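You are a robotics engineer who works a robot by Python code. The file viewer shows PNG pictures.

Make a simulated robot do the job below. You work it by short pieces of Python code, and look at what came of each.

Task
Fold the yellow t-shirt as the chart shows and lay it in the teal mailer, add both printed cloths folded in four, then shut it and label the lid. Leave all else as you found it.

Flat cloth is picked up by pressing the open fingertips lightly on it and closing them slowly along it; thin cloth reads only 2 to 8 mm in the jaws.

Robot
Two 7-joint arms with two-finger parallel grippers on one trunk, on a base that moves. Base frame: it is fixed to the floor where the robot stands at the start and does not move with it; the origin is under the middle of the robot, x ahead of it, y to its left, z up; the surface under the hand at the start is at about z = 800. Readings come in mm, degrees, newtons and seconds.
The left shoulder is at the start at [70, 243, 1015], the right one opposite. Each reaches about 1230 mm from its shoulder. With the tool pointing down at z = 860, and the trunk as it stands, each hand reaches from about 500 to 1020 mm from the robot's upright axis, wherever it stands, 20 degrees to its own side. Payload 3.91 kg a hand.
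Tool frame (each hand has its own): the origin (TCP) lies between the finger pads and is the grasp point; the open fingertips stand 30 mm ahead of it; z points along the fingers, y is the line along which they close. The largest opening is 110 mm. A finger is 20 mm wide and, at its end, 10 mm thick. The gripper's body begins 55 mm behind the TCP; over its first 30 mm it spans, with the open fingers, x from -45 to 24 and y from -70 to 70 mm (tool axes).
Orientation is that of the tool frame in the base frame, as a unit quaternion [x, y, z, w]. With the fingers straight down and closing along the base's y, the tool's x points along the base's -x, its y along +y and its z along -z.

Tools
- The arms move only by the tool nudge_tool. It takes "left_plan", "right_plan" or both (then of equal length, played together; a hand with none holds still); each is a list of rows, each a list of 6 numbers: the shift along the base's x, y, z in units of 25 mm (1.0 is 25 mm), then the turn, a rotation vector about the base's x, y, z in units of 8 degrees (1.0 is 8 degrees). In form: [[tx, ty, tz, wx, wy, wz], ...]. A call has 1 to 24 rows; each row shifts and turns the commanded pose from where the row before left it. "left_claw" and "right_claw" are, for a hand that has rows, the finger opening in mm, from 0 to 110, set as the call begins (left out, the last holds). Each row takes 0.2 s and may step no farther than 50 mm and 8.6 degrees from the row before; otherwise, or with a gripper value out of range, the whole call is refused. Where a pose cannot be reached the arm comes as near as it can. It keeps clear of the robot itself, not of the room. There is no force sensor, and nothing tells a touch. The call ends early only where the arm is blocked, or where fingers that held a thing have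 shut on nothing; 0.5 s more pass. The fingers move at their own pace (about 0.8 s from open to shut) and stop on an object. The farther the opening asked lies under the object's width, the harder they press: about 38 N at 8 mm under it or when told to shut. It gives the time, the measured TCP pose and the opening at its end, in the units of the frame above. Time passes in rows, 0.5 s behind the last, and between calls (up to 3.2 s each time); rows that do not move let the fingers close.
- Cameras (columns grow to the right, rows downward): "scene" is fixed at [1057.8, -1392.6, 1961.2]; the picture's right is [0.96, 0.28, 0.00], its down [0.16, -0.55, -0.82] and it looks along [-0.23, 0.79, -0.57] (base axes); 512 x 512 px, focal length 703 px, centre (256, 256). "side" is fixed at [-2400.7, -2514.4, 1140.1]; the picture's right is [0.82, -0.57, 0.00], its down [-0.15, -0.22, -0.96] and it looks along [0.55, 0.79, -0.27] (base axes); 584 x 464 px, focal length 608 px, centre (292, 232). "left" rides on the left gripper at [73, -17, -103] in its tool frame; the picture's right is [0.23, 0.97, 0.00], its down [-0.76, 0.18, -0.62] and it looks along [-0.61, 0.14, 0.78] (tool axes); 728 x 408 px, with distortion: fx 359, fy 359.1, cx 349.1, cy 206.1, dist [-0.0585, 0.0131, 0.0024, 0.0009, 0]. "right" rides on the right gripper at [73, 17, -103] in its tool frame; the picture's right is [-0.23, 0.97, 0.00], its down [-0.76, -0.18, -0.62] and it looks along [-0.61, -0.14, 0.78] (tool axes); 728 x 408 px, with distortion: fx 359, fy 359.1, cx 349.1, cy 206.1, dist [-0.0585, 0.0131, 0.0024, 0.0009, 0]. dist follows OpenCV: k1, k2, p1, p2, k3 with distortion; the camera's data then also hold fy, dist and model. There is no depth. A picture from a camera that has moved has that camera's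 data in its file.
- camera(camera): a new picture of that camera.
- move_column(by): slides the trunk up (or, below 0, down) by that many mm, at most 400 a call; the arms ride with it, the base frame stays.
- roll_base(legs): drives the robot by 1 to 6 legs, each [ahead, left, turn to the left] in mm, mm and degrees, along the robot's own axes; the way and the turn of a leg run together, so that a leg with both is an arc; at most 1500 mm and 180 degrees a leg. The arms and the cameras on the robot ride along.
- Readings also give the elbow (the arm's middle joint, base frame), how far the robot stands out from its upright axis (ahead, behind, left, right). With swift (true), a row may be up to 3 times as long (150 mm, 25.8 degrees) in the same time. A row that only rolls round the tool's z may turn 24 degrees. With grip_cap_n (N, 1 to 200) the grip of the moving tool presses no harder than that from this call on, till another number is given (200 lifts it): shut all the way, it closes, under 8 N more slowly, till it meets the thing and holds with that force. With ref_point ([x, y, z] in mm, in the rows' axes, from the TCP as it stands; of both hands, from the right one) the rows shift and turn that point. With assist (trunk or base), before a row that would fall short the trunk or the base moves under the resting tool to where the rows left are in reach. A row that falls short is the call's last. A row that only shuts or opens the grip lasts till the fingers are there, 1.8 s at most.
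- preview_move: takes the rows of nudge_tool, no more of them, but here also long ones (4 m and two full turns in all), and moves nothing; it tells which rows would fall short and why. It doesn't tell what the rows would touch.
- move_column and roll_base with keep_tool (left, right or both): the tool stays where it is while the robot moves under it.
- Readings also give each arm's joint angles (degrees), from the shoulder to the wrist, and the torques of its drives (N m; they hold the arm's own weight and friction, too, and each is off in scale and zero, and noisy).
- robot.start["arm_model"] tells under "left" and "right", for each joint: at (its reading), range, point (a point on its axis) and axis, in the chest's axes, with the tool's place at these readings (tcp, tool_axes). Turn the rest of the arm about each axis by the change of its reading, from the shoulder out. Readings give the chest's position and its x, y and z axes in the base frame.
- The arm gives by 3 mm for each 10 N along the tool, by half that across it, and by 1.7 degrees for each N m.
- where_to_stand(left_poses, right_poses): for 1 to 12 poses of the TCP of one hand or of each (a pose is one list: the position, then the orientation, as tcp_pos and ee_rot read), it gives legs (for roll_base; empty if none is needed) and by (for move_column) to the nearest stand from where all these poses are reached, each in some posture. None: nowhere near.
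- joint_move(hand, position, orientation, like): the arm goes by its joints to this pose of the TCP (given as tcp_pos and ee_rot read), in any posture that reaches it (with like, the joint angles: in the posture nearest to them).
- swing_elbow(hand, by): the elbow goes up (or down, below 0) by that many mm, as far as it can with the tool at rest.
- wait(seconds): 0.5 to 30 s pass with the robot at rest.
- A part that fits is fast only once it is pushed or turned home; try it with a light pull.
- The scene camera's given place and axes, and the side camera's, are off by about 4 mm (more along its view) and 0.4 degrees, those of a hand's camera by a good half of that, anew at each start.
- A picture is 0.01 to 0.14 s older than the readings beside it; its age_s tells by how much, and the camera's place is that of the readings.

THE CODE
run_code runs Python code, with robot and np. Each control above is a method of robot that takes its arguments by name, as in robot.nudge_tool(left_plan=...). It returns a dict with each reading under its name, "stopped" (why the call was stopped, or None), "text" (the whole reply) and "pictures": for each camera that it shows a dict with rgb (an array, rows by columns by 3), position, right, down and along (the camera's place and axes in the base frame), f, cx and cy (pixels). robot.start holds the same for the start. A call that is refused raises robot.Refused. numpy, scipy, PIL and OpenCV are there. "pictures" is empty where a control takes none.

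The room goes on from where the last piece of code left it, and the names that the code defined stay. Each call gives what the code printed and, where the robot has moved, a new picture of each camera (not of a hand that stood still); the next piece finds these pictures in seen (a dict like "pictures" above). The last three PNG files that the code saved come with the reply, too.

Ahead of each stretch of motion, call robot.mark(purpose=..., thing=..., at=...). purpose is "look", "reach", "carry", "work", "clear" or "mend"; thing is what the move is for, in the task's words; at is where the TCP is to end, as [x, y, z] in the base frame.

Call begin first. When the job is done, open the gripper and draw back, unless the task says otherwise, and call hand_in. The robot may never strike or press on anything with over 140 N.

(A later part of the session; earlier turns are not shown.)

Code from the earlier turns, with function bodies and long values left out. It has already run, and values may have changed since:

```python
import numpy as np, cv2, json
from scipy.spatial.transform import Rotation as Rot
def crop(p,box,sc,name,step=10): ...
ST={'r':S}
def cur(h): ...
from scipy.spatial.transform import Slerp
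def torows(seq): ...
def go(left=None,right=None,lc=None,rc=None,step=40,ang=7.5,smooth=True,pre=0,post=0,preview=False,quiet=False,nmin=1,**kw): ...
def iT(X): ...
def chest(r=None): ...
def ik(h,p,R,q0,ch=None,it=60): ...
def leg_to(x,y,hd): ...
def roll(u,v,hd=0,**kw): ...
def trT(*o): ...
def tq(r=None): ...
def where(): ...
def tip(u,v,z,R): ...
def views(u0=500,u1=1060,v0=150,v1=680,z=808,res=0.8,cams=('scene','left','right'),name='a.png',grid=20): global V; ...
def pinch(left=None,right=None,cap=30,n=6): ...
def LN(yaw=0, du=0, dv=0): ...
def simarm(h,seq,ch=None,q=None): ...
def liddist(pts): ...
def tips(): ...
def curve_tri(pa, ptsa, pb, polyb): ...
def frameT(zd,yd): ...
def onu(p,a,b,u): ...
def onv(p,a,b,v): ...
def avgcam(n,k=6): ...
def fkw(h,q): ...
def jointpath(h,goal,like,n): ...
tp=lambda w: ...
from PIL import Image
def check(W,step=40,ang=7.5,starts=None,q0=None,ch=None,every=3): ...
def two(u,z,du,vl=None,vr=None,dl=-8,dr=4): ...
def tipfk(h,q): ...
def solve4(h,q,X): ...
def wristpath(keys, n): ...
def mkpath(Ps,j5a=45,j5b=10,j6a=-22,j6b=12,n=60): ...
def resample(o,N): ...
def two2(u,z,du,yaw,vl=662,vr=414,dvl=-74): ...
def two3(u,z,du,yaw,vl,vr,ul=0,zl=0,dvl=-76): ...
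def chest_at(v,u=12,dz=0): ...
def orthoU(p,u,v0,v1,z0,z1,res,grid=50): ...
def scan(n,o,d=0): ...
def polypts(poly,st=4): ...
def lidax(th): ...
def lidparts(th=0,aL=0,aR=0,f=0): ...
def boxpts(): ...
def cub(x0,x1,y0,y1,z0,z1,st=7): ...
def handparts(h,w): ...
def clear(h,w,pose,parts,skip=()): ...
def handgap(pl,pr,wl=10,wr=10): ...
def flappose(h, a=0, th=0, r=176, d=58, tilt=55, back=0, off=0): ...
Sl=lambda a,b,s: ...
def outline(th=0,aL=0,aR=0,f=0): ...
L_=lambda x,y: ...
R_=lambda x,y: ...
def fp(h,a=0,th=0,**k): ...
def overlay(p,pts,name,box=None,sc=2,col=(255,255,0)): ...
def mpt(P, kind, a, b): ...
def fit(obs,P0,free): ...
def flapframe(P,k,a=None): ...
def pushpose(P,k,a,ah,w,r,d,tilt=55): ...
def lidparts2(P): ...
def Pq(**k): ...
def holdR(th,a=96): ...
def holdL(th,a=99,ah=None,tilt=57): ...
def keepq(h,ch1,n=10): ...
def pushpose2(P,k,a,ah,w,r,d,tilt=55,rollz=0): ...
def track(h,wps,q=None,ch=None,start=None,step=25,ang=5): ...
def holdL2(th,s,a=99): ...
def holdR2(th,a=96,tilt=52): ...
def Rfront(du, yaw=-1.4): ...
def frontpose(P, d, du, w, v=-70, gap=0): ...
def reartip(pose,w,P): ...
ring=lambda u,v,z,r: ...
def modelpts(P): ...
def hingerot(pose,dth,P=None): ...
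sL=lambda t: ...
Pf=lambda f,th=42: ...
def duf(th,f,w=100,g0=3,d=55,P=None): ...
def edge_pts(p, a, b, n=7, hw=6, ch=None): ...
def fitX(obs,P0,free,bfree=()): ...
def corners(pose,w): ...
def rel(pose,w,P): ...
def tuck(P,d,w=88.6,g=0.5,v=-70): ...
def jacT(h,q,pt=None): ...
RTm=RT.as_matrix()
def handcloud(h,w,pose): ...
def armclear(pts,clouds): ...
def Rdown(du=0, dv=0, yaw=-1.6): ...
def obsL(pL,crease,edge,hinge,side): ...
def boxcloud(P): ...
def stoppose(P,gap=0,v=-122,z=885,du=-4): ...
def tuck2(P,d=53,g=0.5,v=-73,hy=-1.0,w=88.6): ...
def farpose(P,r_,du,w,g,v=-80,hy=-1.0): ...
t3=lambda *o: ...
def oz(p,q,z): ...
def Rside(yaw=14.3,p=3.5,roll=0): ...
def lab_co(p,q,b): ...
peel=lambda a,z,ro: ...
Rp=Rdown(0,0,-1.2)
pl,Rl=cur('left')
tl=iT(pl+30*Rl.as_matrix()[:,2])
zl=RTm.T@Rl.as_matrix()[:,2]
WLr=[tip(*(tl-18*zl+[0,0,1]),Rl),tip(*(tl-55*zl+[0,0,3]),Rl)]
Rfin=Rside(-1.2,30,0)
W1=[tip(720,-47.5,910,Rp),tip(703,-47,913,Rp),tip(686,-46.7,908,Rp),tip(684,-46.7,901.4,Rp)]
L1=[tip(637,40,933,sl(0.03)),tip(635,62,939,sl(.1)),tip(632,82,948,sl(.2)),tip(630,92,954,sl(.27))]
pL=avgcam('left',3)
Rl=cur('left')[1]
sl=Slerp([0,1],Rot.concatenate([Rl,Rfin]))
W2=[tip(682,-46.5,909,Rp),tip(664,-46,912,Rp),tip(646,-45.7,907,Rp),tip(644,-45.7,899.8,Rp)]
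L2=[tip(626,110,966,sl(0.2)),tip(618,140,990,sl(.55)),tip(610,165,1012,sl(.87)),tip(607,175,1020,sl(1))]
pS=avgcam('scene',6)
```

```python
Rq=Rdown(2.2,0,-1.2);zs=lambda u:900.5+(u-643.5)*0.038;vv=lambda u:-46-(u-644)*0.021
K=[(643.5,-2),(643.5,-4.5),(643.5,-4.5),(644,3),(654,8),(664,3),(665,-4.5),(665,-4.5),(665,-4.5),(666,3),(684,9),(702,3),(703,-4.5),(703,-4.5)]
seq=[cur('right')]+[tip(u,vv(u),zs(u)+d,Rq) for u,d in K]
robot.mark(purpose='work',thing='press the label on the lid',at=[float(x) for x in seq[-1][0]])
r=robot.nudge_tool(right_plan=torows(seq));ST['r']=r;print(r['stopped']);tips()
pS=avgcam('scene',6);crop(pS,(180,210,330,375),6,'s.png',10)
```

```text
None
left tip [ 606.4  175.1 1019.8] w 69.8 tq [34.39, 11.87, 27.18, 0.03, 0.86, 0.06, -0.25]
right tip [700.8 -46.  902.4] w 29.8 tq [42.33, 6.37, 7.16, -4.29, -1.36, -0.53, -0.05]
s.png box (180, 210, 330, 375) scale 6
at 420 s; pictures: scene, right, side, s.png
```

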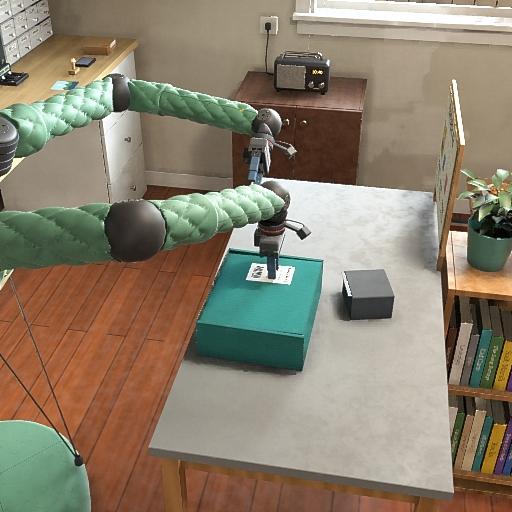

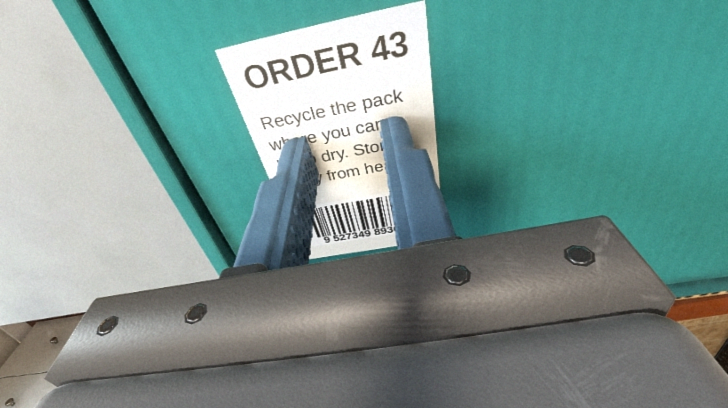

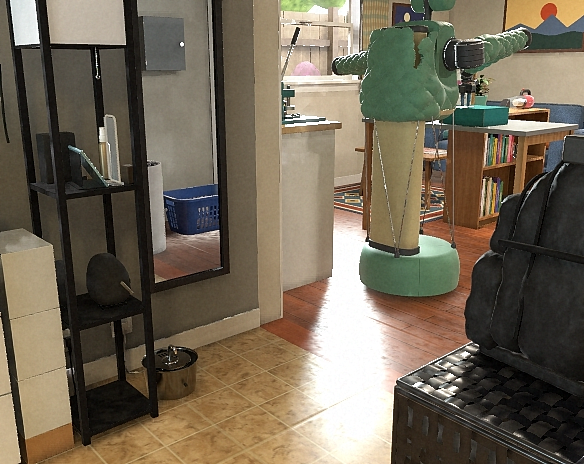

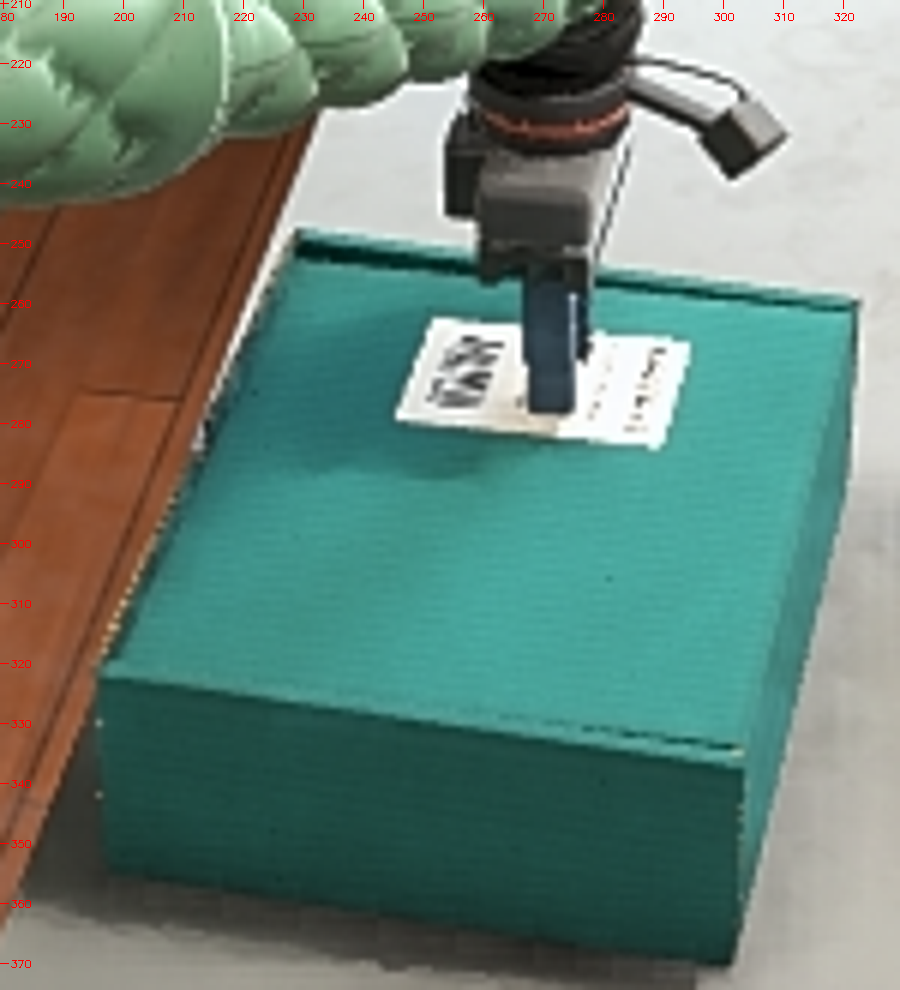

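```python
Rend=Rdown(12,12,0)
robot.mark(purpose='clear',thing='label',at=[float(x) for x in tip(620,-440,1030,Rend)[0]])
r=go(right=[tip(700.8,-46,912,Rq),tip(699,-55,945,Rq)],step=[10,34],quiet=True)
if not r['stopped']:
    sl=Slerp([0,1],Rot.concatenate([Rq,Rend]))
    r=go(right=[tip(680,-170,1000,sl(0.35)),tip(620,-440,1030,Rend)],rc=70,step=45,quiet=True)
tips()
pS=avgcam('scene',8);crop(pS,(170,225,410,385),5,'s.png',10)
pD=avgcam('side',8);crop(pD,(420,80,560,150),8,'d.png',10)
```

```text
left tip [ 606.   175.3 1020.6] w 69.8 tq [33.37, 12.62, 26.69, 0.29, 0.86, 0.0, -0.31]
right tip [ 619.9 -440.9 1029.5] w 69.6 tq [39.71, -6.36, 18.38, -2.01, -0.39, -0.35, -0.02]
s.png box (170, 225, 410, 385) scale 5
d.png box (420, 80, 560, 150) scale 8
at 423 s; pictures: scene, right, side, s.png, d.png
```

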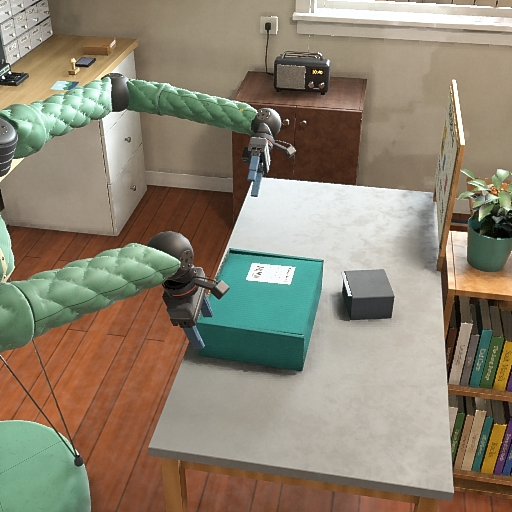

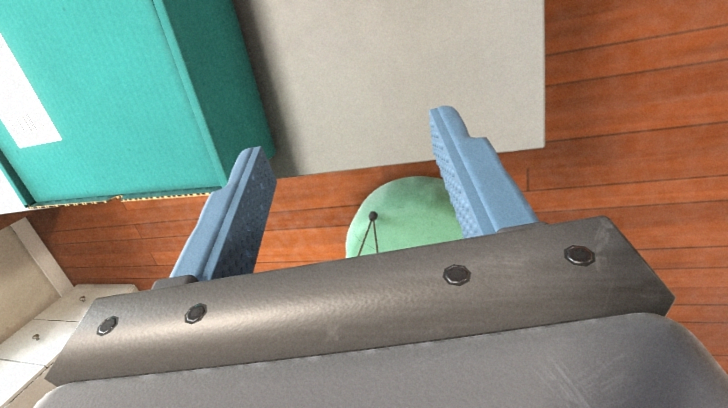

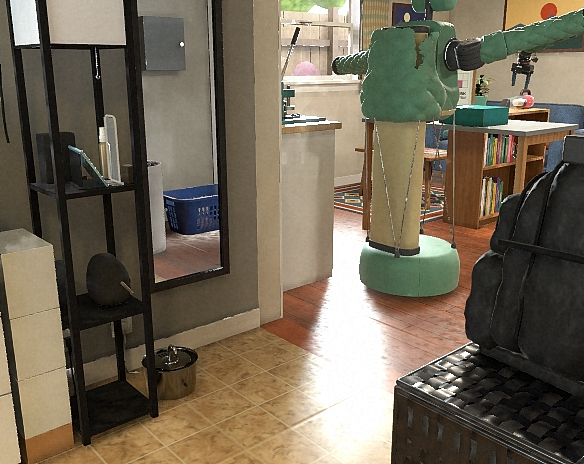

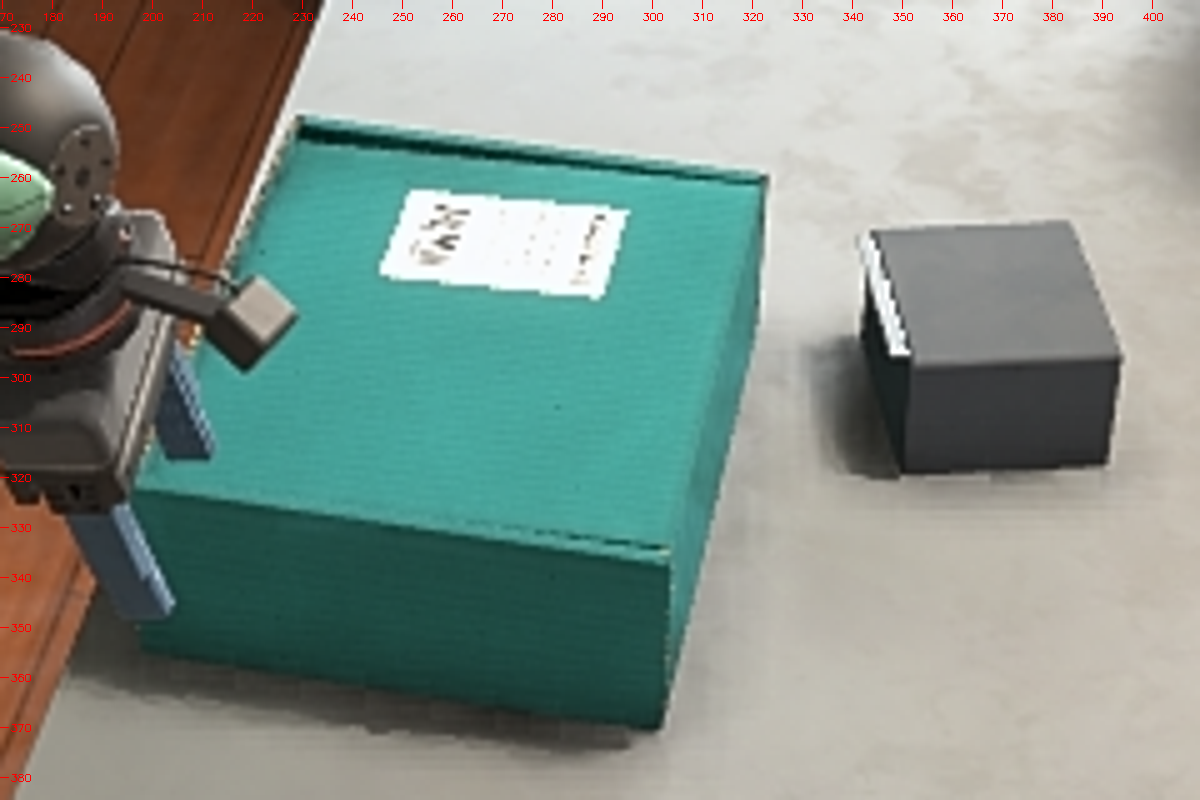

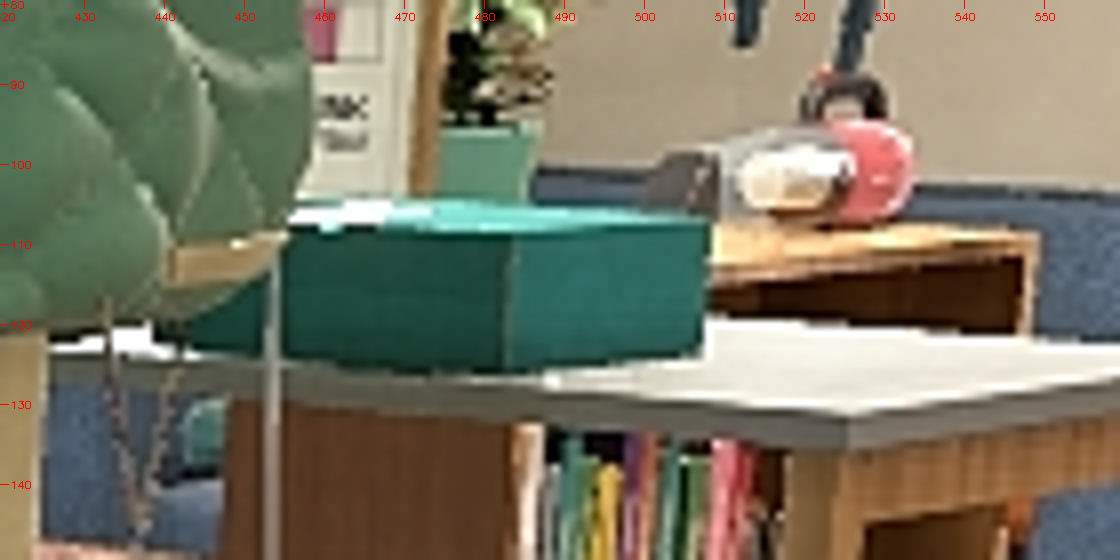

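```python
s0=robot.start['pictures']['scene']['rgb'];d0=robot.start['pictures']['side']['rgb']
Image.fromarray(np.hstack([s0,pS['rgb']])).resize((1792,896),Image.BICUBIC).save('cmp.png')
Image.fromarray(np.hstack([d0,pD['rgb']])).resize((1752,696),Image.BICUBIC).save('cmp2.png')
```

```text
at 423 s; pictures: cmp.png, cmp2.png
```

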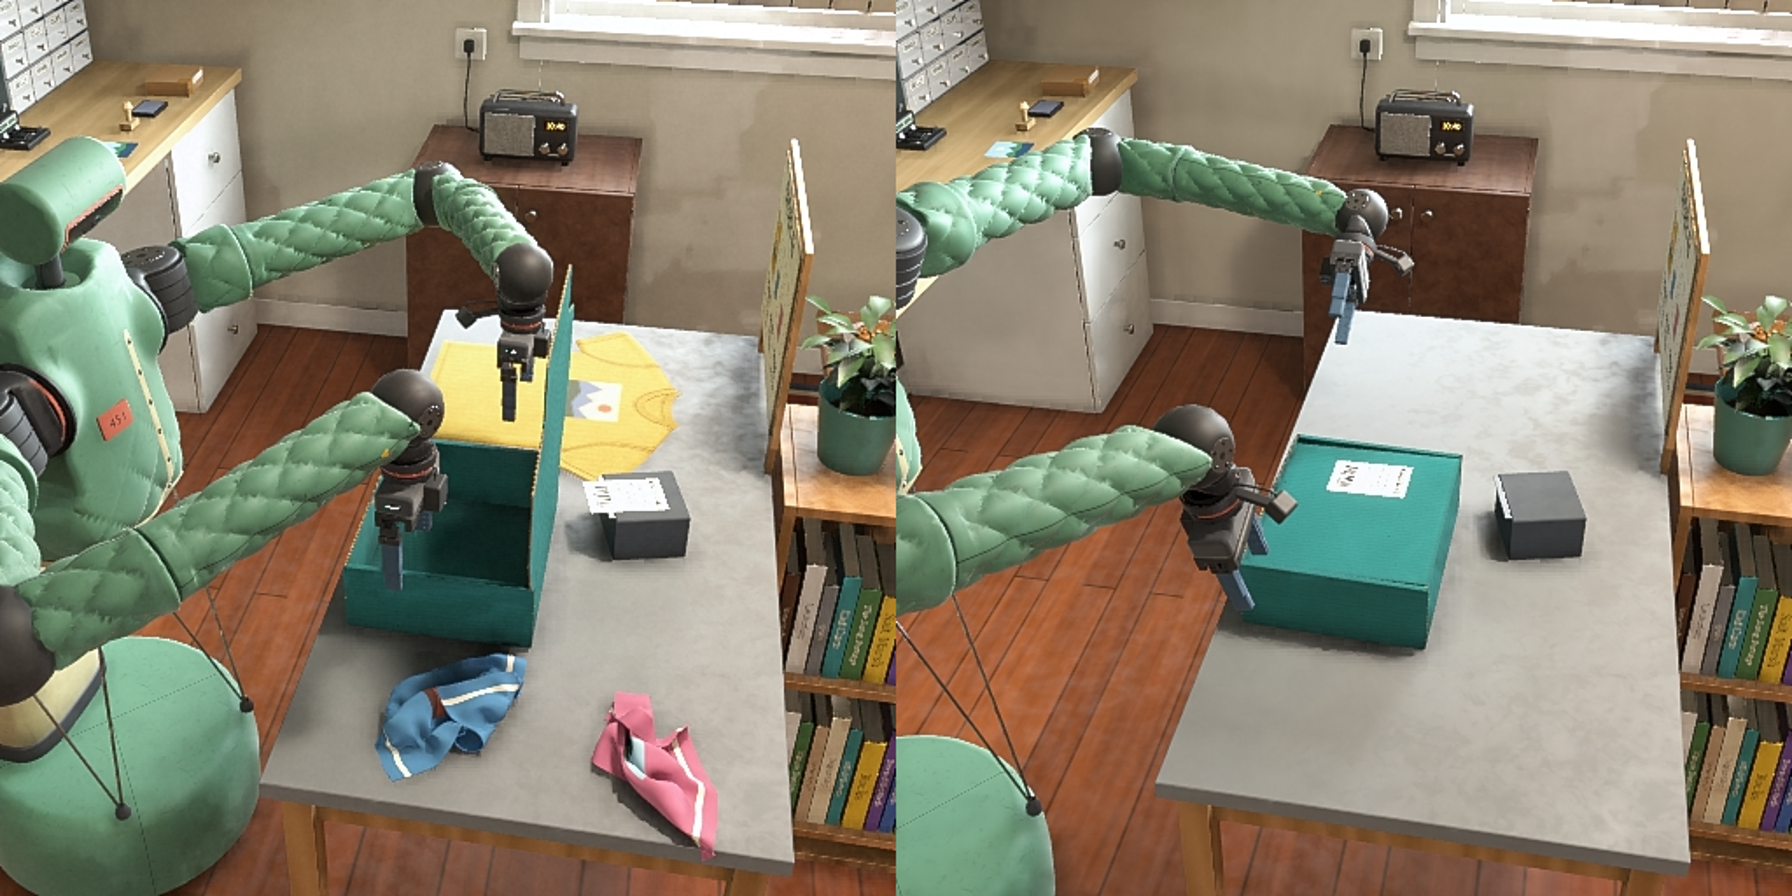

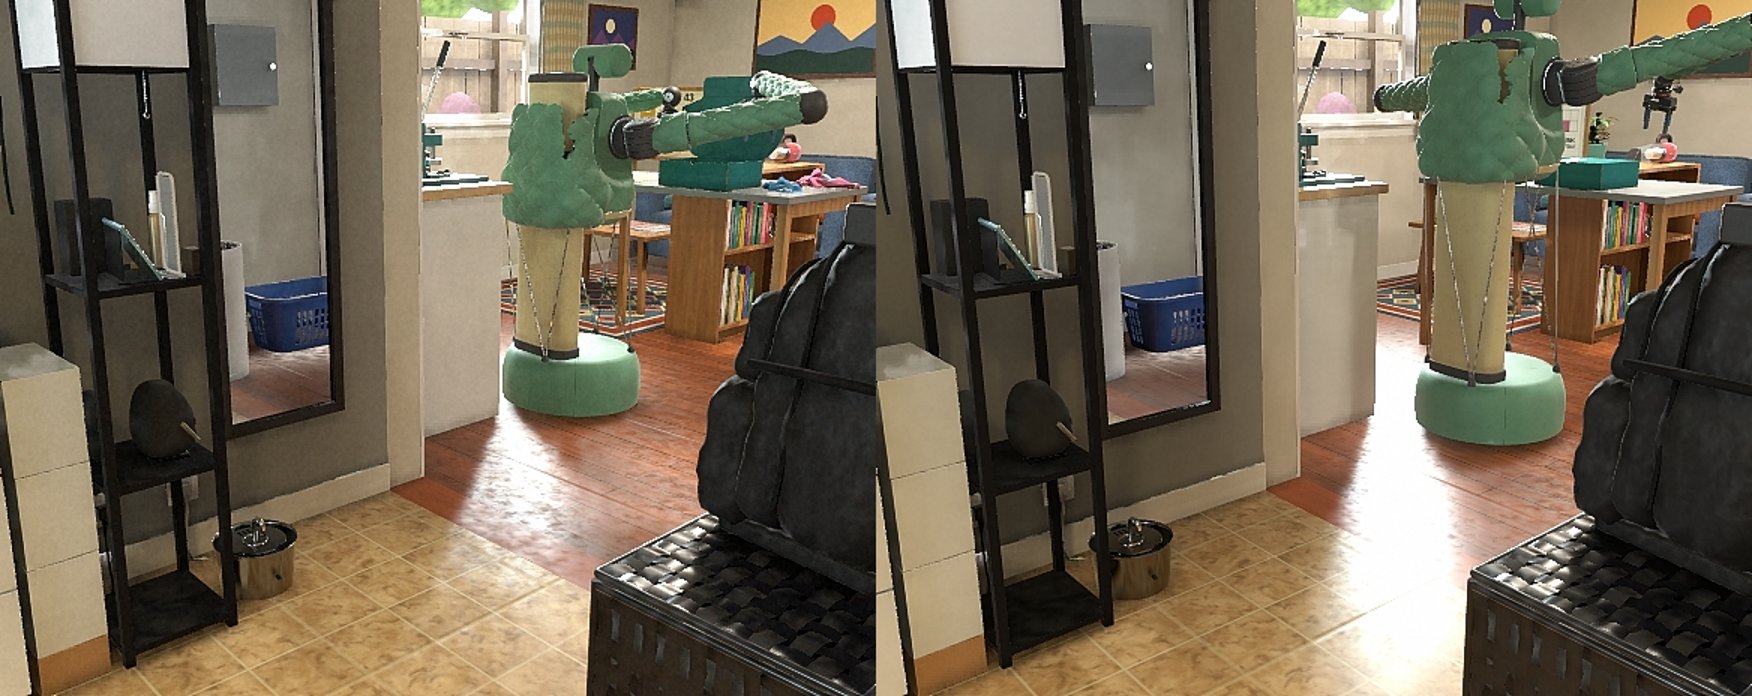

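Request:
hand_in()

```text
Handed in.
```

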